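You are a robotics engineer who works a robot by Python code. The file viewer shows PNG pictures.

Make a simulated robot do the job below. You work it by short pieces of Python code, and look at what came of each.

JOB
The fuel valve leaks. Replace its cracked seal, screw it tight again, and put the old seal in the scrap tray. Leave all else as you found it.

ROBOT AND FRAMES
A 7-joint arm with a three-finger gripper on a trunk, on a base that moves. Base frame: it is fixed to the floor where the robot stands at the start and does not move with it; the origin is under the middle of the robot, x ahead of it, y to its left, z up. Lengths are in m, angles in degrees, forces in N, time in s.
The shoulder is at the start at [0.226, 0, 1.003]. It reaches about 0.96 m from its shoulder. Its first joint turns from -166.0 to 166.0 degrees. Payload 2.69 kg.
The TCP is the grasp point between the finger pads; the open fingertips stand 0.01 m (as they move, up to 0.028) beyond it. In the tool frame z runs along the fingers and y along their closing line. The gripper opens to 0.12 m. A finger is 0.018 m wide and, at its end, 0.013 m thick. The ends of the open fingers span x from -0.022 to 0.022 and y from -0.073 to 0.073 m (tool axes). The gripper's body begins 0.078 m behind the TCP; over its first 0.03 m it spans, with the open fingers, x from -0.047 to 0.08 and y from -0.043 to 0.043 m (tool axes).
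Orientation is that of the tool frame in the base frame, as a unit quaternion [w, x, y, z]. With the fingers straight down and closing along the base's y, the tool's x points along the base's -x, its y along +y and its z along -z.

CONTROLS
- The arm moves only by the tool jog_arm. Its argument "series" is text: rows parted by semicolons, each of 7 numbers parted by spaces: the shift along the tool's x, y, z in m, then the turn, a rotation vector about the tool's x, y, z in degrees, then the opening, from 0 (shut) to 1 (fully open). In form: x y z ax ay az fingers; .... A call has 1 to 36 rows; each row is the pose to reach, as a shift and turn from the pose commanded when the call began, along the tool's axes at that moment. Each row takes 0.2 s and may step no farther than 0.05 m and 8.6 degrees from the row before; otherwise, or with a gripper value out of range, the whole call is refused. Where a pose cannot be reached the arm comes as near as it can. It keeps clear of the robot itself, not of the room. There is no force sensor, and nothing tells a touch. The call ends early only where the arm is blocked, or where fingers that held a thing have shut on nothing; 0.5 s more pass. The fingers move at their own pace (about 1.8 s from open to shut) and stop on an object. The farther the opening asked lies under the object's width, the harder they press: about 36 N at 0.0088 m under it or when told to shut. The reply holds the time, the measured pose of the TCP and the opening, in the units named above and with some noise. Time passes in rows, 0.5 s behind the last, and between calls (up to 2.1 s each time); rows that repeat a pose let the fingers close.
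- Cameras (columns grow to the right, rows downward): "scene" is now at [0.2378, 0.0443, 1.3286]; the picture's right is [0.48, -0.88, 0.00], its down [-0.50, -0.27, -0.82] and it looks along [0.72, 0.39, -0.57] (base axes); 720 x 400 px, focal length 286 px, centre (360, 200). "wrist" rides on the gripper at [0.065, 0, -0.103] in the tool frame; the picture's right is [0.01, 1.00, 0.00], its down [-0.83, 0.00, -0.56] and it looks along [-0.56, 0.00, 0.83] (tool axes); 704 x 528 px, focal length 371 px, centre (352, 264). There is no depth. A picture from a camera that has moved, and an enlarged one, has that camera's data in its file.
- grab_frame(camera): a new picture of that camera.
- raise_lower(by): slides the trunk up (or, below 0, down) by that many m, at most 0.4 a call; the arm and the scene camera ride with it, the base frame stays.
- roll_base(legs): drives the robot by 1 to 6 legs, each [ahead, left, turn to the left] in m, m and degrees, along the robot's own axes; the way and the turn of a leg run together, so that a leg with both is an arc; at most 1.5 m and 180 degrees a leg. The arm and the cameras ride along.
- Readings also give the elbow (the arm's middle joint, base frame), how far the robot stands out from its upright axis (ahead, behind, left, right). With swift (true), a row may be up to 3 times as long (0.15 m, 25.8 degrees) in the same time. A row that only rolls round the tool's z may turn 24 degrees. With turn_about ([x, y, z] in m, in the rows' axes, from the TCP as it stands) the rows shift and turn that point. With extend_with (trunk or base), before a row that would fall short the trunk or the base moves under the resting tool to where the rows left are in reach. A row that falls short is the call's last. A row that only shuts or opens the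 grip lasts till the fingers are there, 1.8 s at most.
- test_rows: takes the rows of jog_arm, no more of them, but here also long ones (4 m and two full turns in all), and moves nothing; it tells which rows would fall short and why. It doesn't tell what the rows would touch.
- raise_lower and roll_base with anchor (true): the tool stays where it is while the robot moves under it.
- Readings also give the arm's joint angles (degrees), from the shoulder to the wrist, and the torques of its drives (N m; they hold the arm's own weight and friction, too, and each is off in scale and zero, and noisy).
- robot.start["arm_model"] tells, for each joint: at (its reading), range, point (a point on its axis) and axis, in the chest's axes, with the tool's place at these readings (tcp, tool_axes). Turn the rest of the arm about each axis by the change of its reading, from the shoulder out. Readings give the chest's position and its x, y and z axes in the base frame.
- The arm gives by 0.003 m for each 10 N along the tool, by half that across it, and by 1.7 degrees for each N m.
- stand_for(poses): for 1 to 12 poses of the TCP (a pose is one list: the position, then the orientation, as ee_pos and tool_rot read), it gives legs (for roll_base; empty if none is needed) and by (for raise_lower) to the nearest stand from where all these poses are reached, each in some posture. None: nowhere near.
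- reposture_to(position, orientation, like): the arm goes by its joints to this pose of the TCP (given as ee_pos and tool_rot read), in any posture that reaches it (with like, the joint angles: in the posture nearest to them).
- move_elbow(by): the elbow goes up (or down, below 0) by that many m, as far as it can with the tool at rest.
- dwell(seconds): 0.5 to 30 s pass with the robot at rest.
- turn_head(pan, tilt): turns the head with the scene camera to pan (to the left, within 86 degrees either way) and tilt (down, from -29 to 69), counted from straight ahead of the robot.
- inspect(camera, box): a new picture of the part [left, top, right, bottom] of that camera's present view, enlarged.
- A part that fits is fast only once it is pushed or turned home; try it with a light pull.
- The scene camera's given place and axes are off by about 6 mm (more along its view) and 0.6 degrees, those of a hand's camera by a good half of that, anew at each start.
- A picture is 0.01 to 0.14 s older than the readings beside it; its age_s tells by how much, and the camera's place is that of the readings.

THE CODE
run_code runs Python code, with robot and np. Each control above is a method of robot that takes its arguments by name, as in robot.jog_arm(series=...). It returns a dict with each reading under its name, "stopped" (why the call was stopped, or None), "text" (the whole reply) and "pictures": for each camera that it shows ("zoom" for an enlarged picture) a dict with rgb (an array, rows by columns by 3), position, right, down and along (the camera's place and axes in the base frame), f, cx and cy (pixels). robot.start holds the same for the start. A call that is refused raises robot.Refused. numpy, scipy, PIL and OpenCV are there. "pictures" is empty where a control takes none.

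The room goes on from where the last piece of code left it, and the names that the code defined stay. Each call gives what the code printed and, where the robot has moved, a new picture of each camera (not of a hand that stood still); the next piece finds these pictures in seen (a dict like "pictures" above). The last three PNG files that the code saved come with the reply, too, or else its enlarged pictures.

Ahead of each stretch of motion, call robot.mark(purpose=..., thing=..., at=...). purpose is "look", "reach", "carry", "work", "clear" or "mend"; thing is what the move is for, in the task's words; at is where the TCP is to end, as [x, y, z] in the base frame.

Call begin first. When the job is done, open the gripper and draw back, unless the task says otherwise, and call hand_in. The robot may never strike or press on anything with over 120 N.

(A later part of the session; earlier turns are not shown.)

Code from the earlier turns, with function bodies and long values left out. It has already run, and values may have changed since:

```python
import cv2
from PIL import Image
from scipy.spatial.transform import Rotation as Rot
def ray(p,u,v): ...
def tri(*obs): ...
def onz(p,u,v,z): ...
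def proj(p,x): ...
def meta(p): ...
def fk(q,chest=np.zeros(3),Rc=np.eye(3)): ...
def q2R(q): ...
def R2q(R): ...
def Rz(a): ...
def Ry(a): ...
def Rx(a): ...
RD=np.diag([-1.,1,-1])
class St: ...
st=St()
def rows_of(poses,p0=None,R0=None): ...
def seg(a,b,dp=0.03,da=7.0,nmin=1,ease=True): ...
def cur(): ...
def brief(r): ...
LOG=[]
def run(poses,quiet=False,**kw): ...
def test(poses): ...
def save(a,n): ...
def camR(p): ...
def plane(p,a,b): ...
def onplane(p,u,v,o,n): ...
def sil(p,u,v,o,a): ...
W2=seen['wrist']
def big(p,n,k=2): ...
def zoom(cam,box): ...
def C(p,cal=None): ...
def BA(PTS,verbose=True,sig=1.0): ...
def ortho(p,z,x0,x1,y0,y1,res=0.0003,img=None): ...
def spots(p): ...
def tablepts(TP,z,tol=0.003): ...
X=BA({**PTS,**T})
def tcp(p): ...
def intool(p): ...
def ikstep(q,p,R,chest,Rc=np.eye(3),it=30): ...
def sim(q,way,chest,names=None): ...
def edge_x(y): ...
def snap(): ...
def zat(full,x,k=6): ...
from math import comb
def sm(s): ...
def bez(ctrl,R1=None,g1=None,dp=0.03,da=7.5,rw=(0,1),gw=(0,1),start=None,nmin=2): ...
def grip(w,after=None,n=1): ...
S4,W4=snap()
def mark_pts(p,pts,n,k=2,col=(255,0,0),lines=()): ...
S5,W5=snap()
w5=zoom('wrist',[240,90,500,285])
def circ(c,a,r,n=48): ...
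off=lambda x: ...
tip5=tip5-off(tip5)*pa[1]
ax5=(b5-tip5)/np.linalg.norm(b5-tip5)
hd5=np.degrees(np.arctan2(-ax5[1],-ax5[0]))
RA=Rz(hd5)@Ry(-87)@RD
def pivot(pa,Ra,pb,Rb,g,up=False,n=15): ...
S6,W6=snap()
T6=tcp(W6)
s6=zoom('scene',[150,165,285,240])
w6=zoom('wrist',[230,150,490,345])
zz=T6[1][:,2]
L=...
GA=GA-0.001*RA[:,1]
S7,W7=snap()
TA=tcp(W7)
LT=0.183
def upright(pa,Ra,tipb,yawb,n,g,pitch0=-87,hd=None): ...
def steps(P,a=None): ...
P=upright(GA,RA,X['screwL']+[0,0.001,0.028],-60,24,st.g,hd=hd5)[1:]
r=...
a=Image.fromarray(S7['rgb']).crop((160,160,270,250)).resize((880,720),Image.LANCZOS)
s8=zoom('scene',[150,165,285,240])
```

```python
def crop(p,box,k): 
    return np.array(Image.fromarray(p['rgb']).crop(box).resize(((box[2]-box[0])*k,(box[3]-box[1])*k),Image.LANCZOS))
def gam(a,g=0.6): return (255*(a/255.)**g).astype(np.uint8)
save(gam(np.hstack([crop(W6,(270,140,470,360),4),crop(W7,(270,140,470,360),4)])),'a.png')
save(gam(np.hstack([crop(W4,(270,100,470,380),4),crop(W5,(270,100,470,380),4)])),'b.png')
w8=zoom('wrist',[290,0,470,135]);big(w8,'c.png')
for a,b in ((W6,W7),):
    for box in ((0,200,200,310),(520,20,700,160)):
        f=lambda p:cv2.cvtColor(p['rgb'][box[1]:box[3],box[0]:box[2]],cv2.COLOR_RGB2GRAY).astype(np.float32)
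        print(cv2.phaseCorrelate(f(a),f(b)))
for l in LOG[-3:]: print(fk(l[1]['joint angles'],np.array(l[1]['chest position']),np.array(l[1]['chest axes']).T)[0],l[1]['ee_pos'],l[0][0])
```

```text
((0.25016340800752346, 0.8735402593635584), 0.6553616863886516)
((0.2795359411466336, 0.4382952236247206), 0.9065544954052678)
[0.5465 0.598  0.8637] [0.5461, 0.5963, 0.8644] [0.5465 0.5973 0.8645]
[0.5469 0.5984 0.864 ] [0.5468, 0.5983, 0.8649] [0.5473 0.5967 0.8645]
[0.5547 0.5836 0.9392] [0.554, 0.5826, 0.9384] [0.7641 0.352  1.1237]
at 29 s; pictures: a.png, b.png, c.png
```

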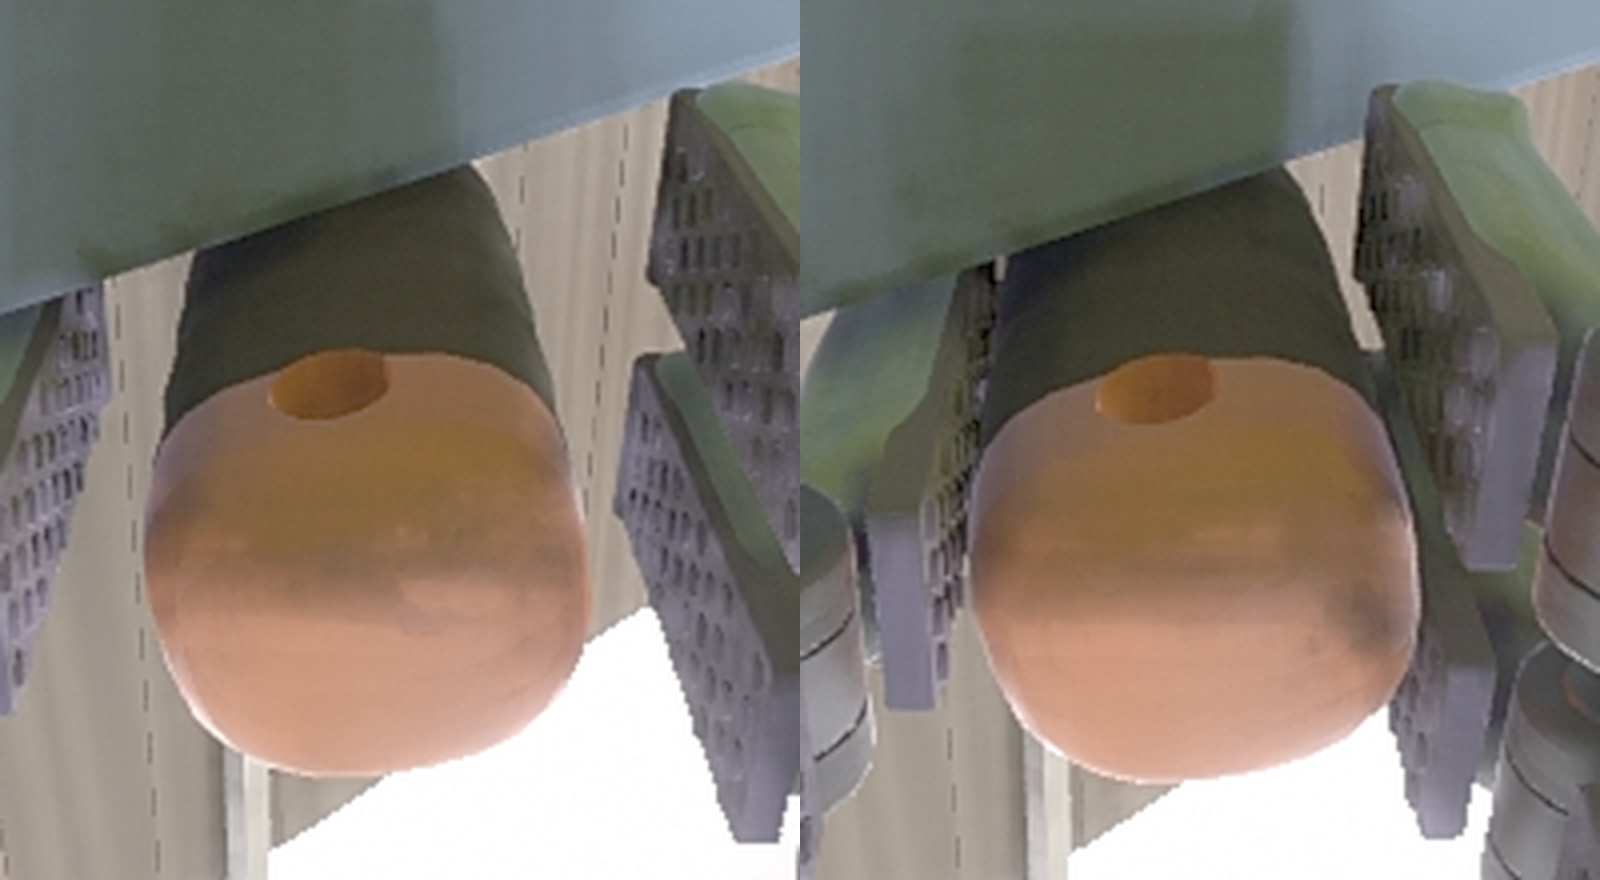

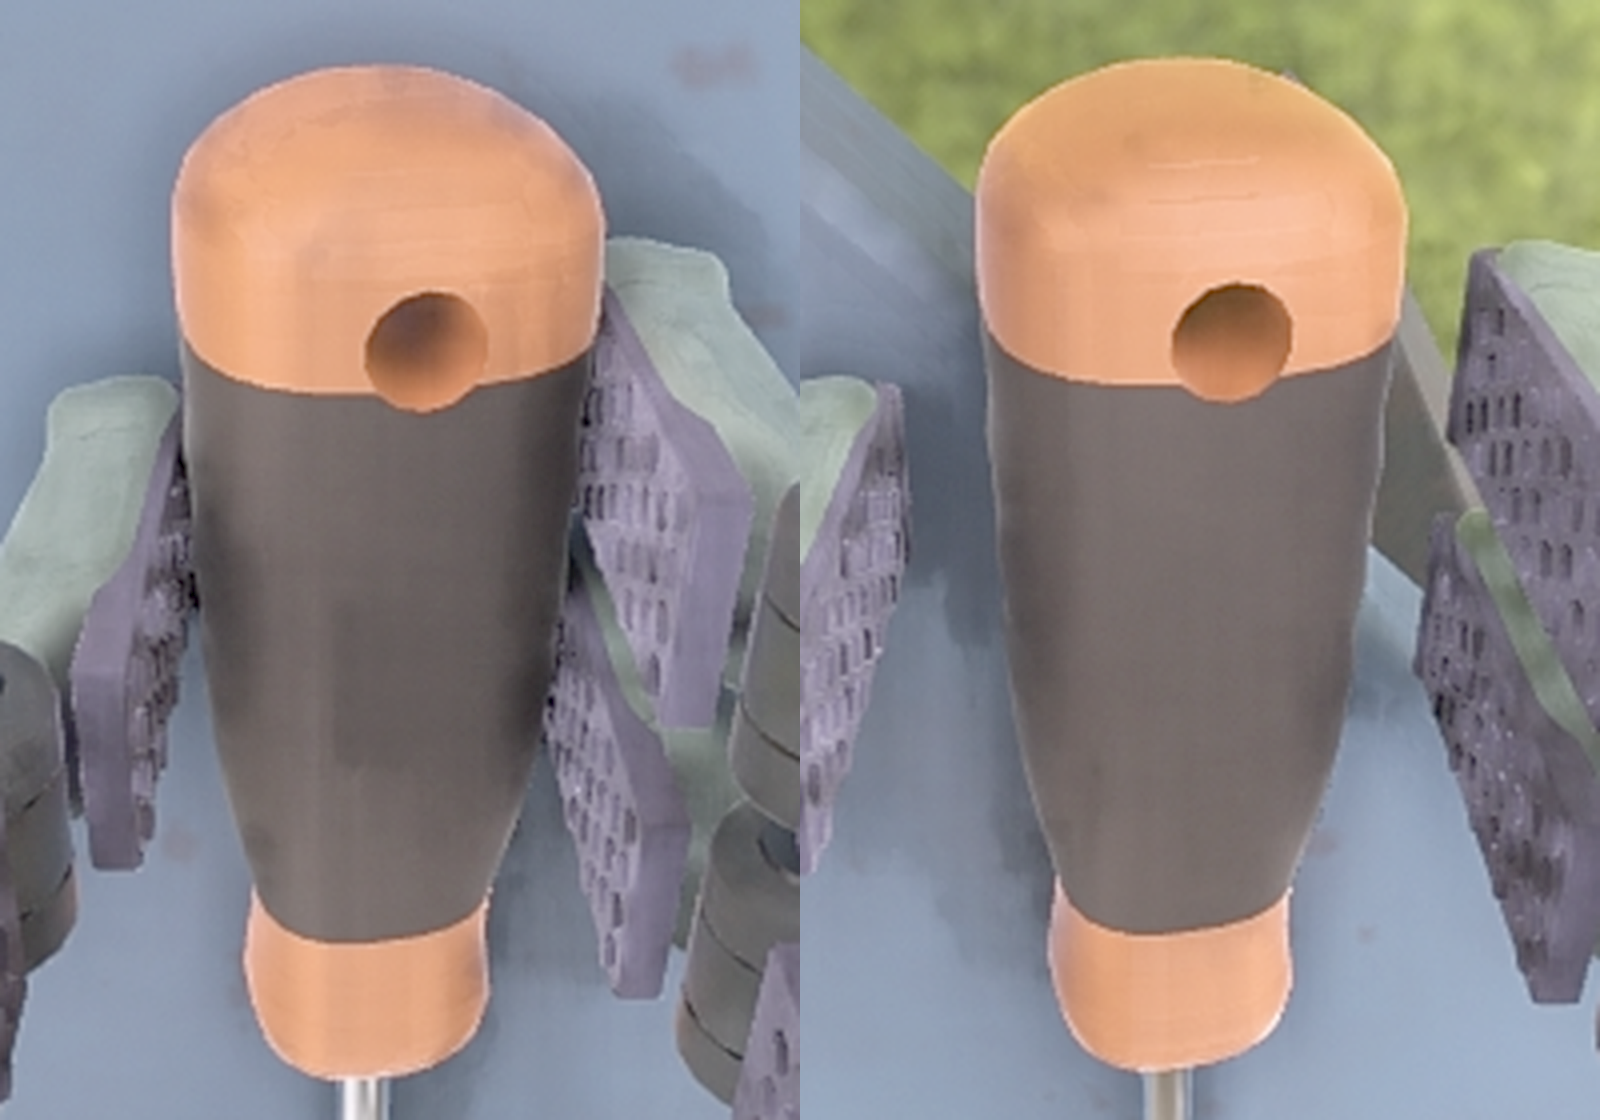

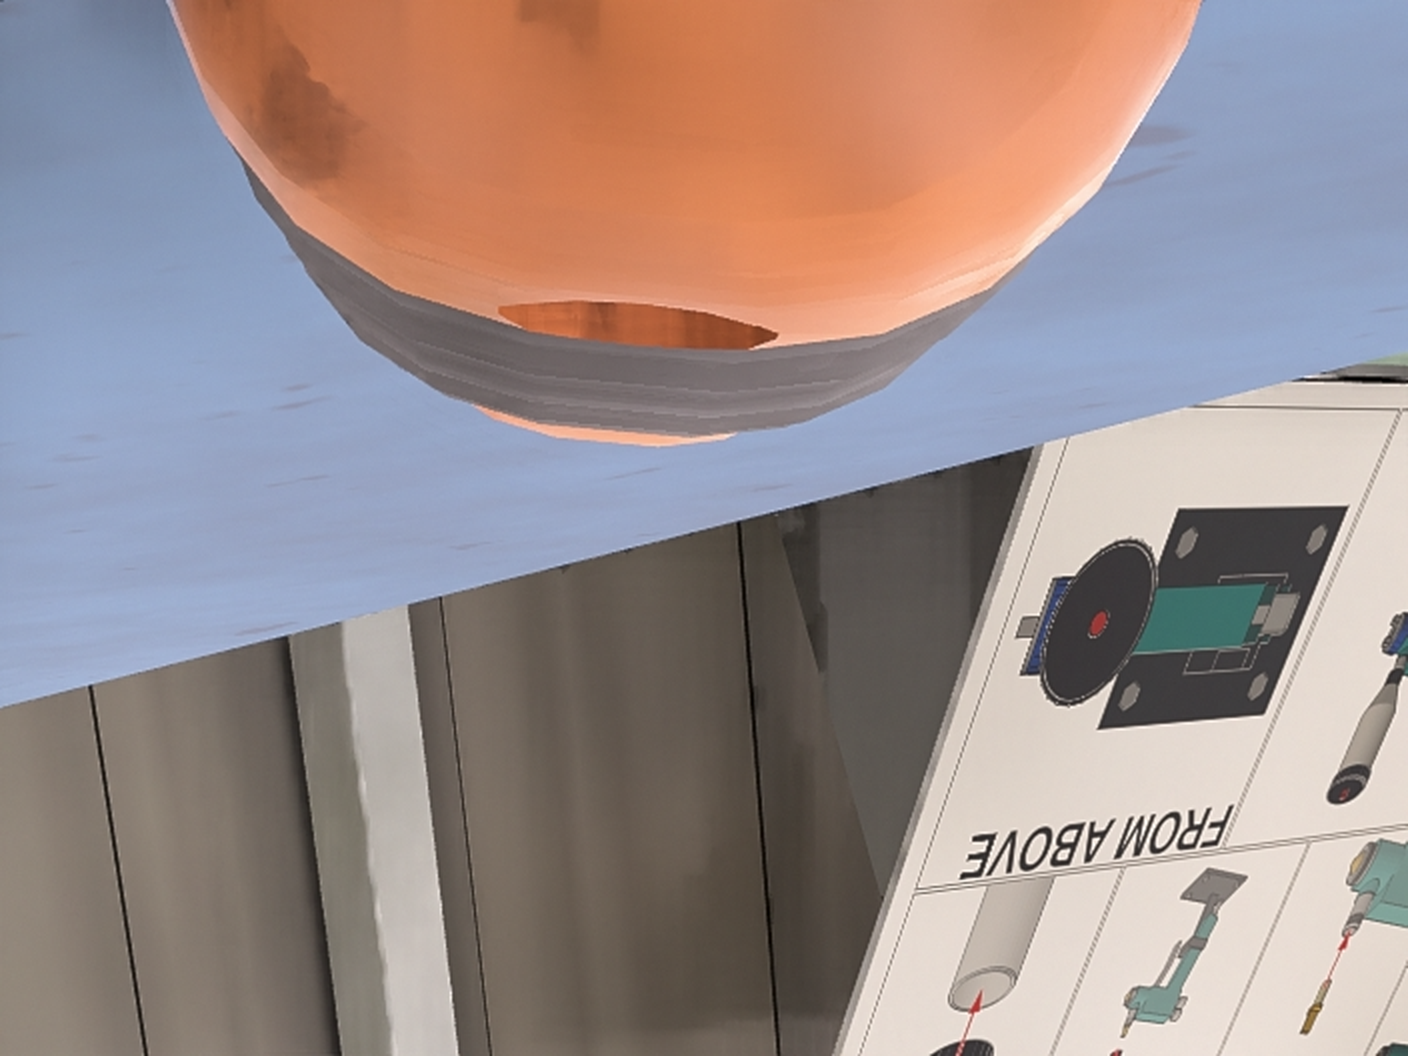

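```python
ed=np.array([-0.129,1,0]);ed/=np.linalg.norm(ed);en=np.array([-ed[1],ed[0],0]);E0=np.array([edge_x(0.61),0.61,0.848])
def sect(p,u,v):
    o,d=ray(C(p),u,v);o=o-E0;o2=np.array([o@en,o[2]]);d2=np.array([d@en,d[2]])
    return 'elev %.0f  z at n=0: %.1f  n at z=0: %.1f  n at z=-30: %.1f'%(np.degrees(np.arctan2(d2[1],-d2[0])),1000*(o2[1]-d2[1]*o2[0]/d2[0]),1000*(o2[0]-d2[0]*o2[1]/d2[1]),1000*(o2[0]+d2[0]*(-0.03-o2[1])/d2[1]))
print('W5 bottom sil',sect(w5,200,160),sect(w5,20,0))
print('W6 top sil',sect(w6,428,83),sect(w6,0,219))
print('W7 top sil',sect(W7,270+(1283-800)/4,140+168/4))
print('W6 bottom edge',sect(W6,300,112),sect(W6,100,143))
print('scene bottom',sect(s6,190,243),sect(s6,0,141))
print('W4 top sil',sect(W4,140,180),'W2',sect(W2,200,140))
c=TA[0]+TA[1]@[0.02,0.0168,0.0278];print('finger corner out',(c-E0)@en)
print('tip now',onz(C(s8),743/2,56/2,0.8546),'before',onz(C(s6),734/2,50/2,0.8546))
print('shaft now',onz(C(s8),712/2,250/2,0.858),'before',onz(C(s6),695/2,250/2,0.858))
print('hole',onz(C(w8),638/2,326/2,0.880),'mid',plane(C(w8),(342,0),(330,200)))
pa=plane(C(w8),(342,0),(330,200));x=tip5+0.19*ax5;print((x-pa[0])@pa[1],C(w8)['position'])
```

```text
W5 bottom sil elev -74  z at n=0: -30.6  n at z=0: 8.7  n at z=-30: 0.2 elev -74  z at n=0: -30.7  n at z=0: 8.7  n at z=-30: 0.2
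W6 top sil elev 27  z at n=0: 1.7  n at z=0: 3.3  n at z=-30: 62.6 elev 27  z at n=0: 1.4  n at z=0: 2.7  n at z=-30: 62.4
W7 top sil elev 27  z at n=0: 1.9  n at z=0: 3.7  n at z=-30: 61.8
W6 bottom edge elev 11  z at n=0: -25.5  n at z=0: -133.6  n at z=-30: 23.4 elev 11  z at n=0: -24.8  n at z=0: -124.2  n at z=-30: 26.1
scene bottom elev -69  z at n=0: -32.1  n at z=0: 12.3  n at z=-30: 0.8 elev -69  z at n=0: -34.3  n at z=0: 13.0  n at z=-30: 1.6
W4 top sil elev -121  z at n=0: 1.3  n at z=0: 0.7  n at z=-30: 18.4 W2 elev -112  z at n=0: 0.0  n at z=0: 0.0  n at z=-30: 12.3
finger corner out 0.005584246877392665
tip now [0.6609 0.7313 0.8546] before [0.6614 0.7356 0.8546]
shaft now [0.616  0.6754 0.858 ] before [0.6142 0.679  0.858 ]
hole [0.5523 0.5905 0.88  ] mid (array([0.4822, 0.498 , 0.8985]), array([ 0.7758, -0.6106, -0.1592]))
-0.005604362986808455 [0.4822 0.498  0.8985]
at 29 s; pictures: none, as the robot has not moved
```

```python
rgt=-RA[:,1]
GA2=tip5+0.191*ax5+0.0052*rgt;GA2[2]=0.8665;hd6=hd5+0.6;RA2=Rz(hd6)@Ry(-86.2)@RD
robot.mark(purpose='mend',thing='screwdriver',at=GA2.tolist())
P=bez([GA2+[0,0,0.05],GA2+[0,0,0.04],GA2],RA2,0.052/0.12,dp=0.013,rw=(0,0.7),gw=(0,0.2))
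r=run(P)
S6,W6b=snap();T6=tcp(W6b)
s6=zoom('scene',[150,165,285,240]);w6=zoom('wrist',[230,150,490,345])
zz=T6[1][:,2]
L=[circ(T6[0]+s*zz,zz,r) for s,r in((0.0005,0.016),(-0.007,0.016),(0.02,0.016))]+[[[edge_x(y),y,0.848] for y in(0.55,0.67)],[T6[0],T6[0]+0.191*zz]]
w6['rgb']=gam(w6['rgb'])
mark_pts(s6,[],'b.png',lines=L);mark_pts(w6,[],'c.png',lines=L)
```

```text
t 30.8 stopped None ee [0.5448, 0.5892, 0.8675] rot [0.618, -0.315, 0.657, 0.295] grip 0.0527
 q [-42.6, 110.6, -124.4, 133.3, -164.1, 111.5, -45.8] tau [-1.68, 12.94, 5.34, -2.32, -1.23, 1.17, 0.06] elbow [0.6698, 0.3346, 1.1134] chest [0.3355, 0.0807, 1.0028] base [0.2062, 0.08, 0.1]
 err mm [-0.5982  1.3752  1.    ] deg [ 0.1319 -0.2329  0.2742]
at 31 s; pictures: scene, wrist, b.png, c.png
```

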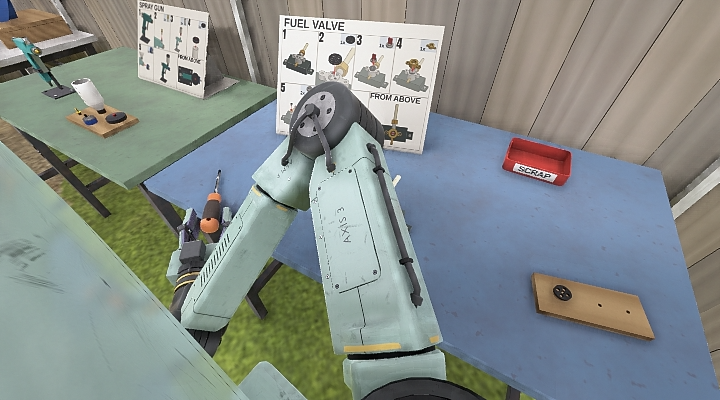

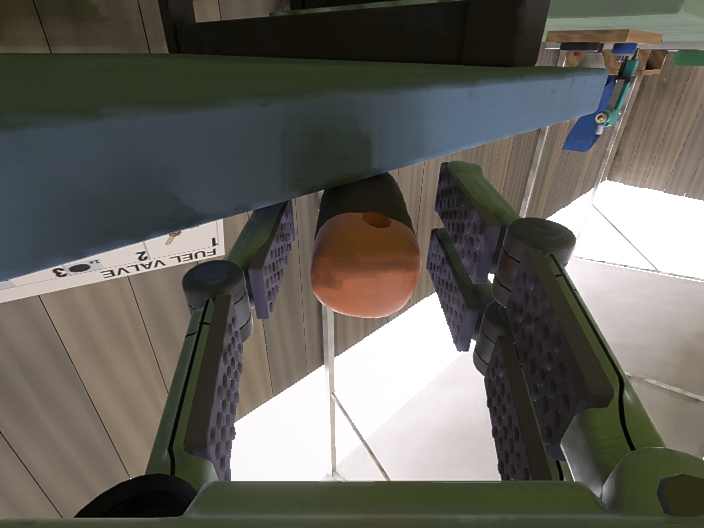

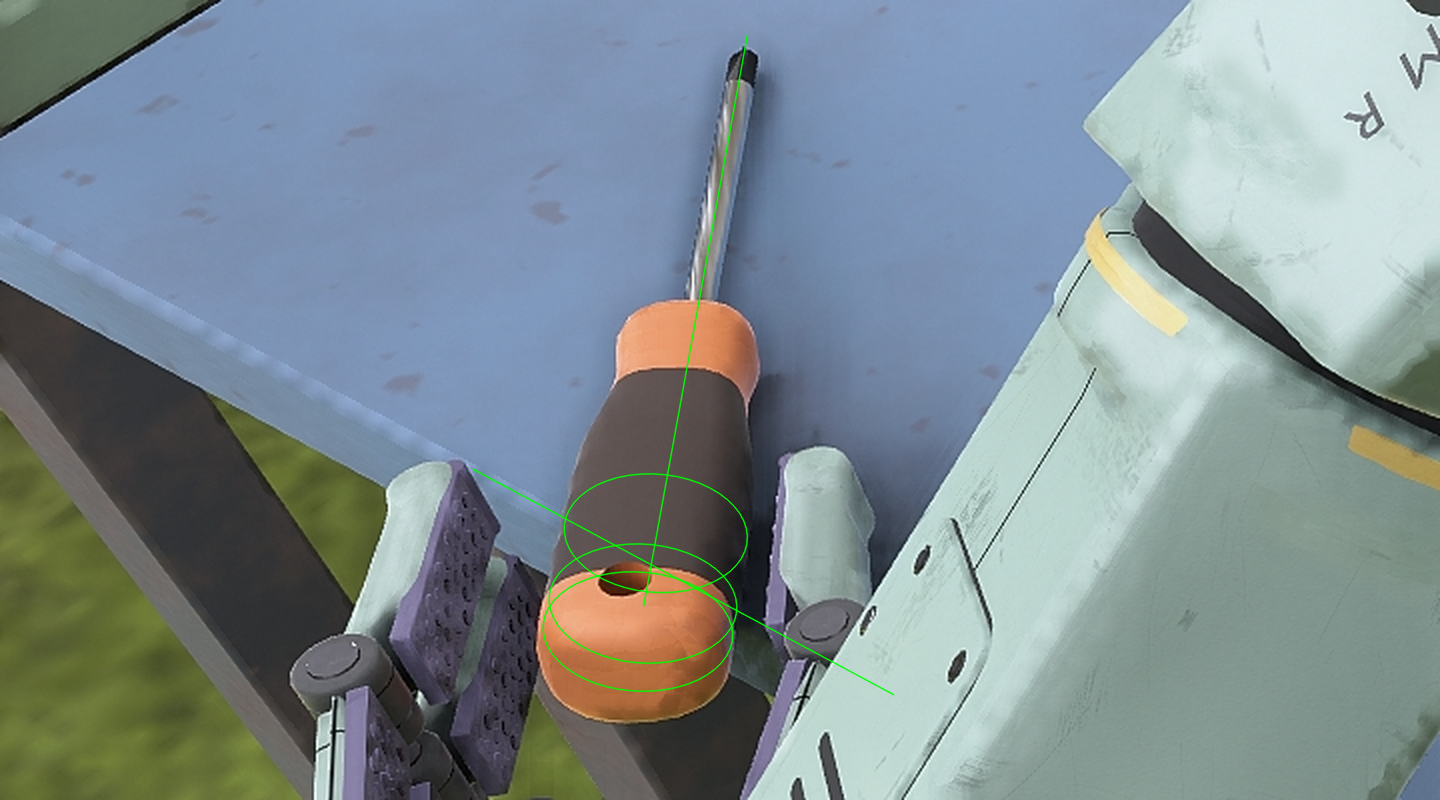

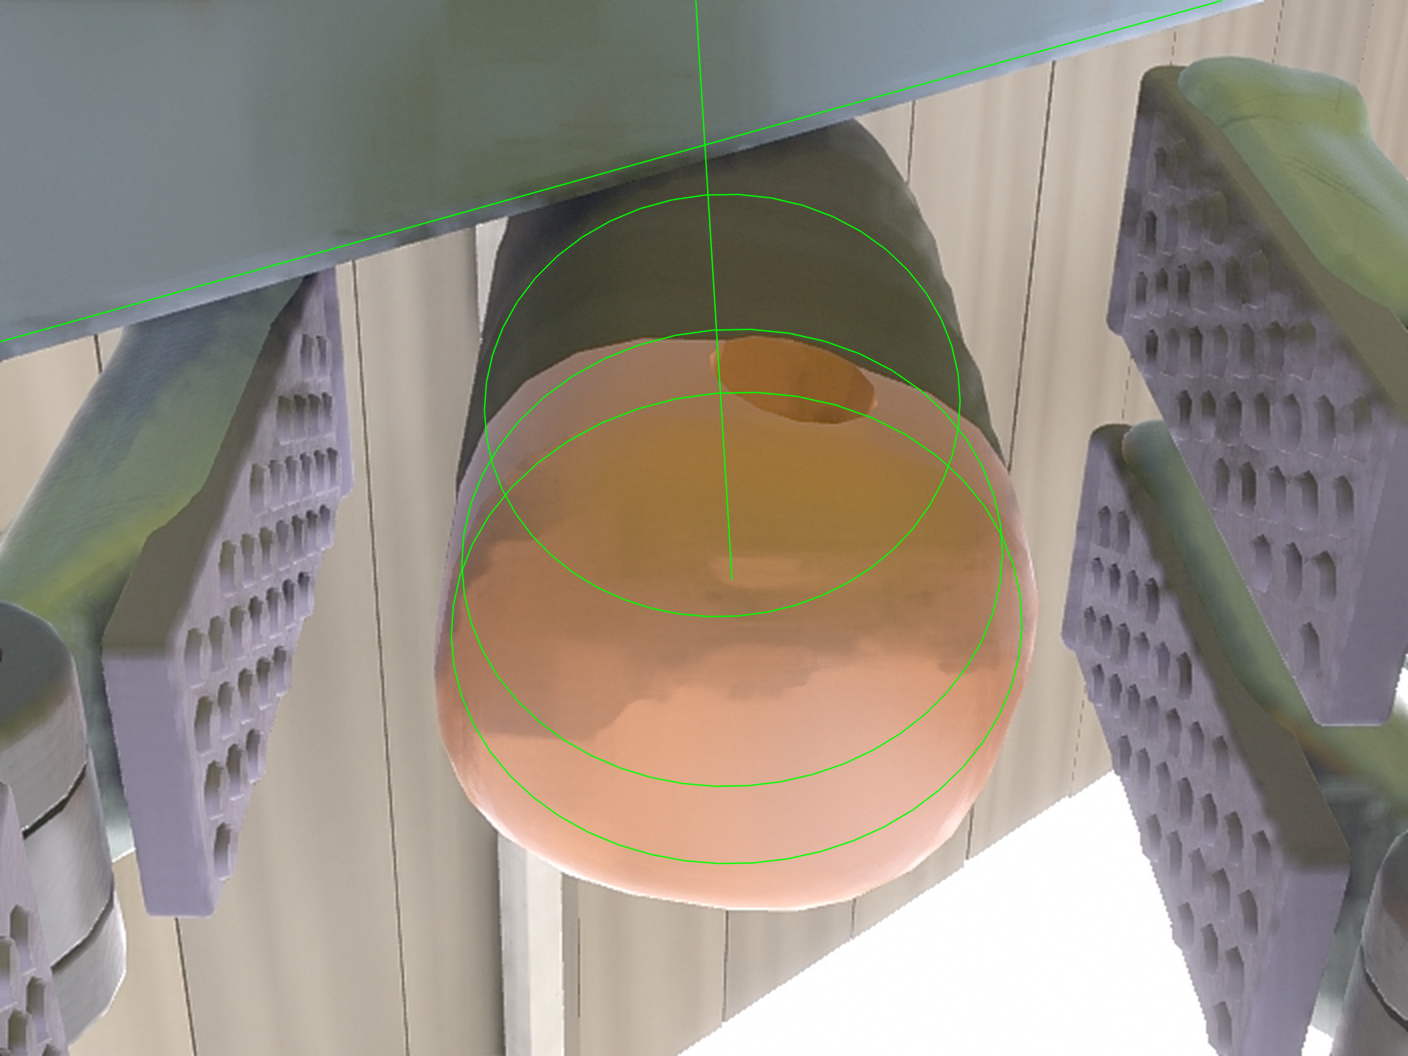

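```python
GA3=GA2+0.0025*RA2[:,2]+[0,0,-0.001]
r=run([(GA3,RA2,0.04/0.12)]+[(GA3,RA2,0.0)]*3)
S7b,W7b=snap();w7=zoom('wrist',[270,140,470,360]);s7=zoom('scene',[150,165,285,240])
r=run(seg(cur(),(GA3+[0,0,0.006],RA2,0.0),dp=0.002))
S7c,W7c=snap();w7c=zoom('wrist',[270,140,470,360]);s7c=zoom('scene',[150,165,285,240])
save(gam(np.hstack([w7['rgb'],w7c['rgb']])),'a.png')
save(np.hstack([crop(s7,(150,0,480,400),2),crop(s7c,(150,0,480,400),2)]),'b.png')
```

```text
t 32.3 stopped None ee [0.5478, 0.591, 0.8663] rot [0.617, -0.315, 0.658, 0.294] grip 0.033
 q [-42.5, 110.7, -124.5, 133.1, -164.2, 111.0, -45.8] tau [-1.95, 12.16, 5.39, -2.45, -1.42, 1.23, -0.01] elbow [0.6679, 0.3332, 1.1116] chest [0.3356, 0.0807, 1.0028] base [0.2062, 0.08, 0.1]
 err mm [0.8274 1.2403 0.9657] deg [-0.0132 -0.1226  0.2013]
t 33.4 stopped None ee [0.548, 0.5908, 0.8734] rot [0.617, -0.315, 0.658, 0.294] grip 0.033
 q [-42.1, 111.4, -123.7, 133.5, -163.5, 110.7, -46.1] tau [-1.66, 12.57, 5.41, -2.23, -1.43, 1.43, -0.01] elbow [0.6694, 0.3333, 1.1187] chest [0.3355, 0.0807, 1.0028] base [0.2062, 0.08, 0.1]
 err mm [1.0274 1.0403 2.0657] deg [-0.0132 -0.1226  0.2013]
at 33 s; pictures: scene, wrist, a.png, b.png
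```

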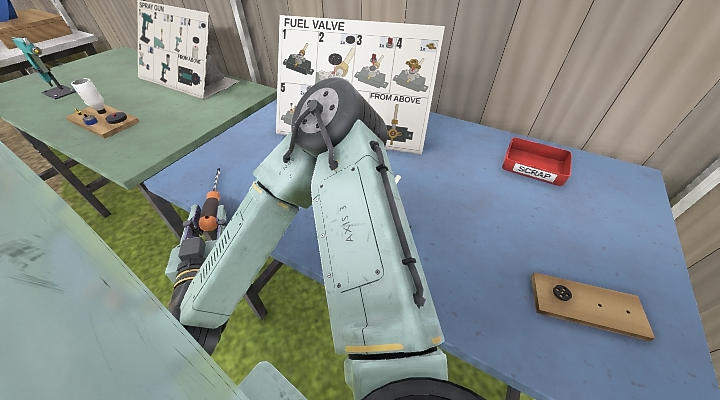

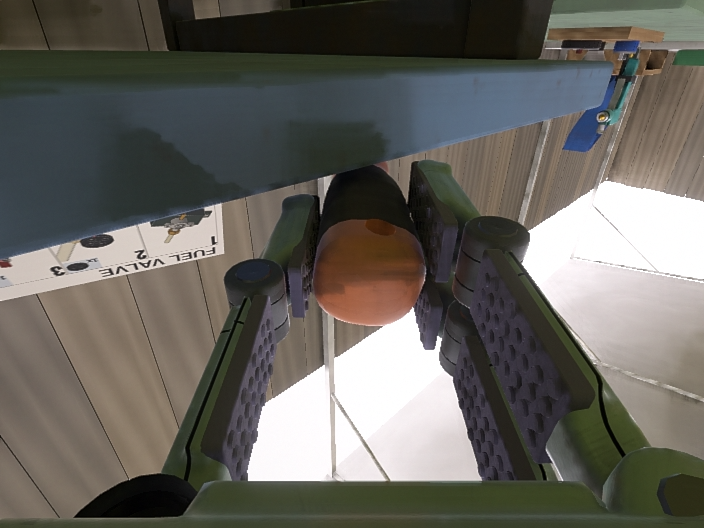

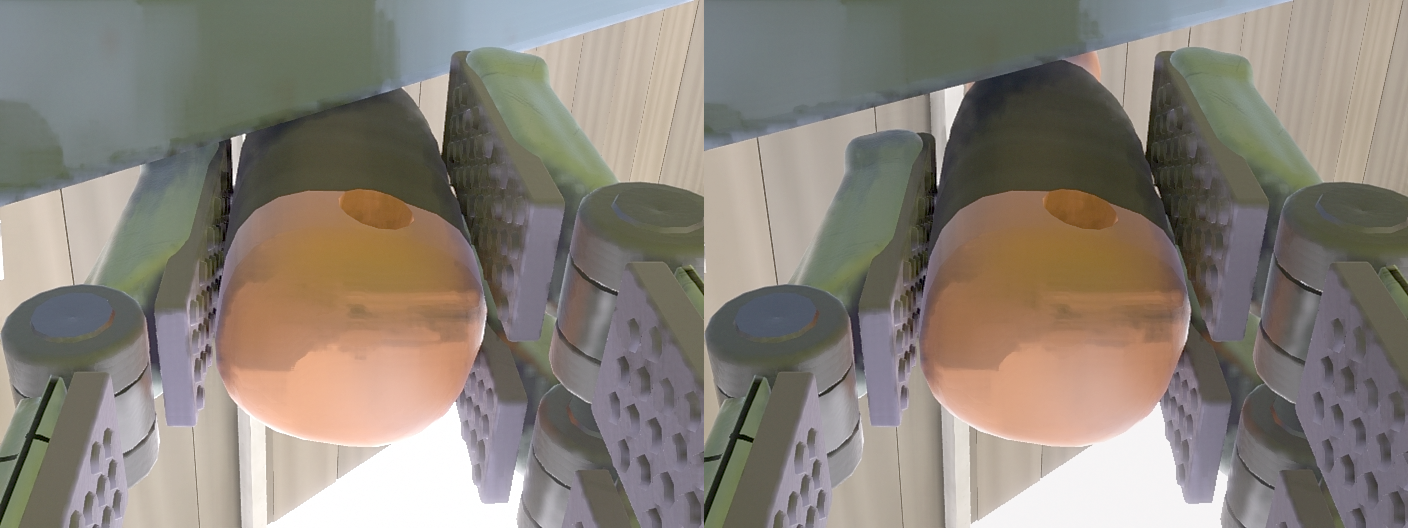

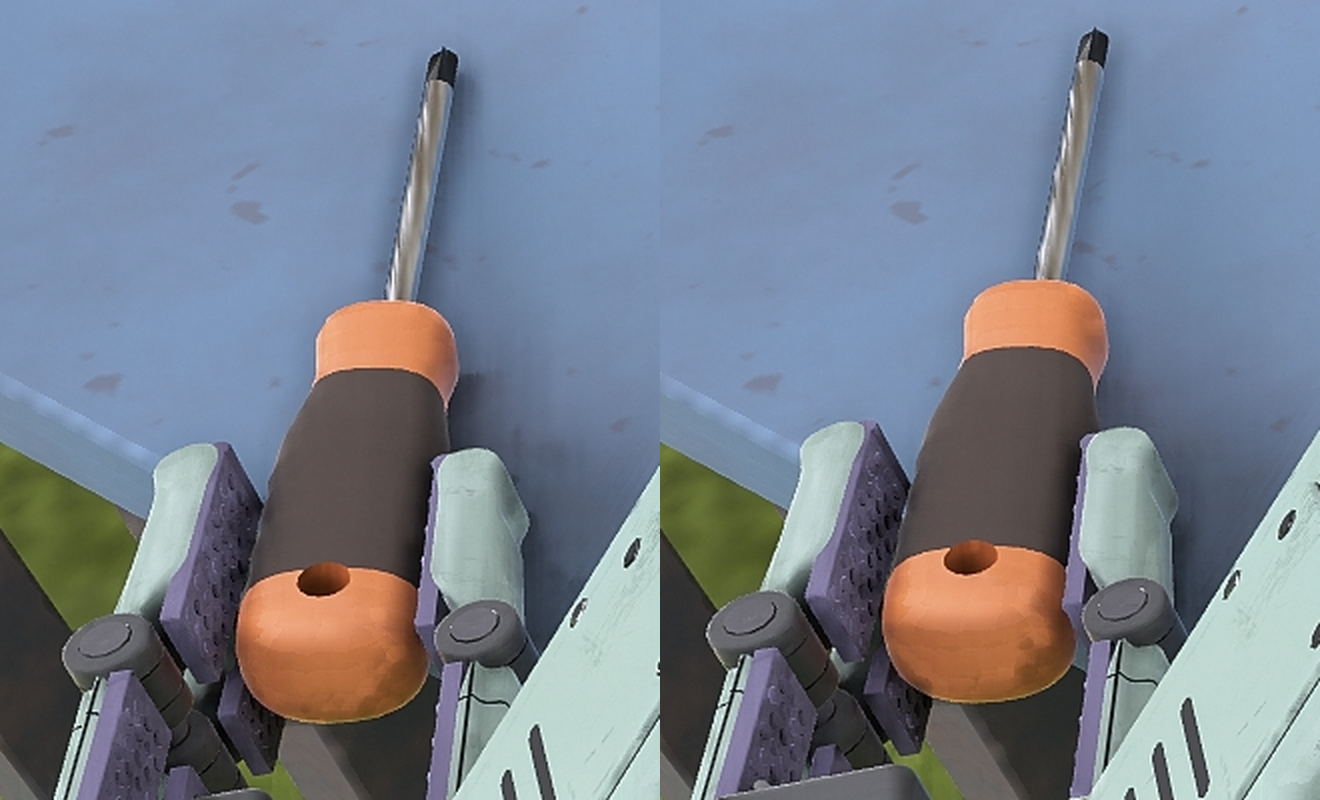

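```python
LT=0.185
def upright(pa,Ra,tipb,yawb,n,g,pitch0,hd):
    out=[];ta=pa+LT*Ra[:,2];Pc=np.array([ta,ta+[0.03,0,0.08],tipb+[-0.02,0.15,0.02],tipb])
    for u in np.arange(0,n+1)/n:
        s=0.4*u+0.6*sm(u);k=np.clip((s-0.03)/0.97,0,1)
        R=Rz(hd)@Ry(pitch0*(1-k))@RD@Rz((hd-yawb)*k**1.2)
        tp=sum(comb(3,i)*s**i*(1-s)**(3-i)*Pc[i] for i in range(4));out.append((tp-LT*R[:,2],R,g))
    return out
BODY=np.array([[x,y,z] for x in(-0.047,0.095) for y in(-0.045,0.045) for z in(-0.078,-0.14)])
def clear_table(P):
    m=1
    for p,R,g in P:
        B=p+BODY@R.T;m=min(m,np.maximum((B-E0)@en,B[:,2]-0.851).min())
    return m
P=upright(st.p,st.R,X['screwL']+[0,0.001,0.026],-60,26,0.0,-86.2,hd6)[1:];print(steps(P),clear_table(P))
r=robot.test_rows(series=rows_of(P));print(r['text'])
if 'every row' in r['text']:
    robot.mark(purpose='carry',thing='screwdriver to the left screw',at=P[-1][0].tolist())
    r=run(P)
```

```text
(np.float64(0.023917397056732546), np.float64(7.4812065729663475)) 0.042508477846732666
every row is in reach
t 39.1 stopped None ee [0.7632, 0.3516, 1.1252] rot [0.0, 0.5, 0.866, 0.001] grip 0.033
 q [14.5, 118.4, -60.4, 90.7, -57.9, 115.3, -28.7] tau [-1.29, 11.41, 6.21, -5.57, -0.05, -0.12, 0.02] elbow [0.7445, 0.0346, 1.189] chest [0.3357, 0.079, 1.0029] base [0.2062, 0.08, 0.1]
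 err mm [-0.8851 -0.448   1.5071] deg [ 0.0992 -0.0573 -0.0015]
at 39 s; pictures: scene, wrist
```

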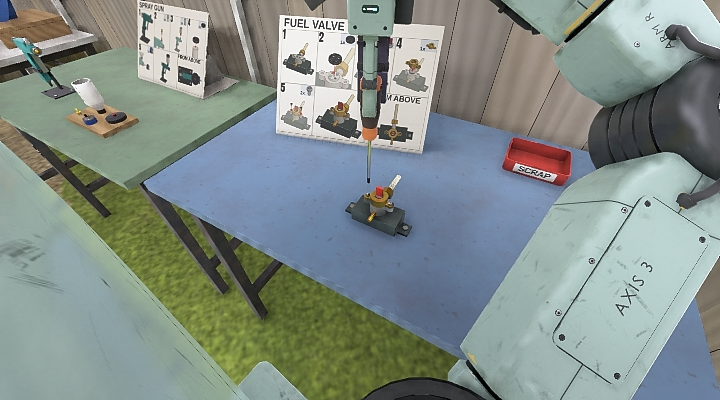

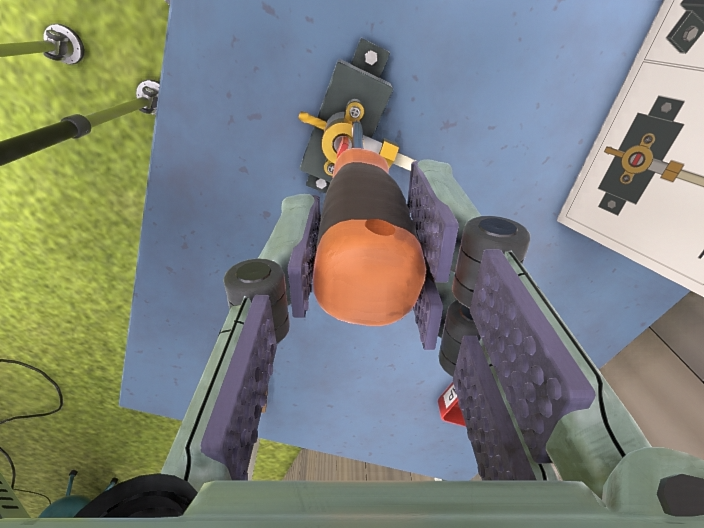

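```python
S9,W9=snap();T9=tcp(W9);C9=cur()
s9=zat(S9,[0.767,0.33,0.90]);w9=zoom('wrist',[297,75,414,163]);w9b=zoom('wrist',[240,30,460,195])
big(s9,'a.png');big(w9,'b.png');big(w9b,'c.png')
print(T9[0]-st.p)
for n in ('boltL','screwL','screwR','spout','nut','boltR'): print(n,2*proj(C(s9),X[n]),2*proj(C(w9),X[n]),2*proj(C(w9b),X[n]))
```

```text
[ 0.0003 -0.0021  0.0012]
boltL [423.6042 445.658 ] [ 900.2704 -213.9807] [843.8776 173.877 ]
screwL [609.6763 303.515 ] [711.3654 447.4898] [743.1282 526.6612]
screwR [883.0002 409.4192] [ 424.8979 1129.7795] [590.3456 890.5491]
spout [624.0698 625.3123] [ 36.6338 474.2256] [383.2713 540.9203]
nut [866.1916 217.8818] [1175.228  1034.7018] [990.5216 839.841 ]
boltR [1059.6983  706.0631] [ 296.2167 1304.251 ] [521.7156 983.6005]
at 39 s; pictures: a.png, b.png, c.png
```

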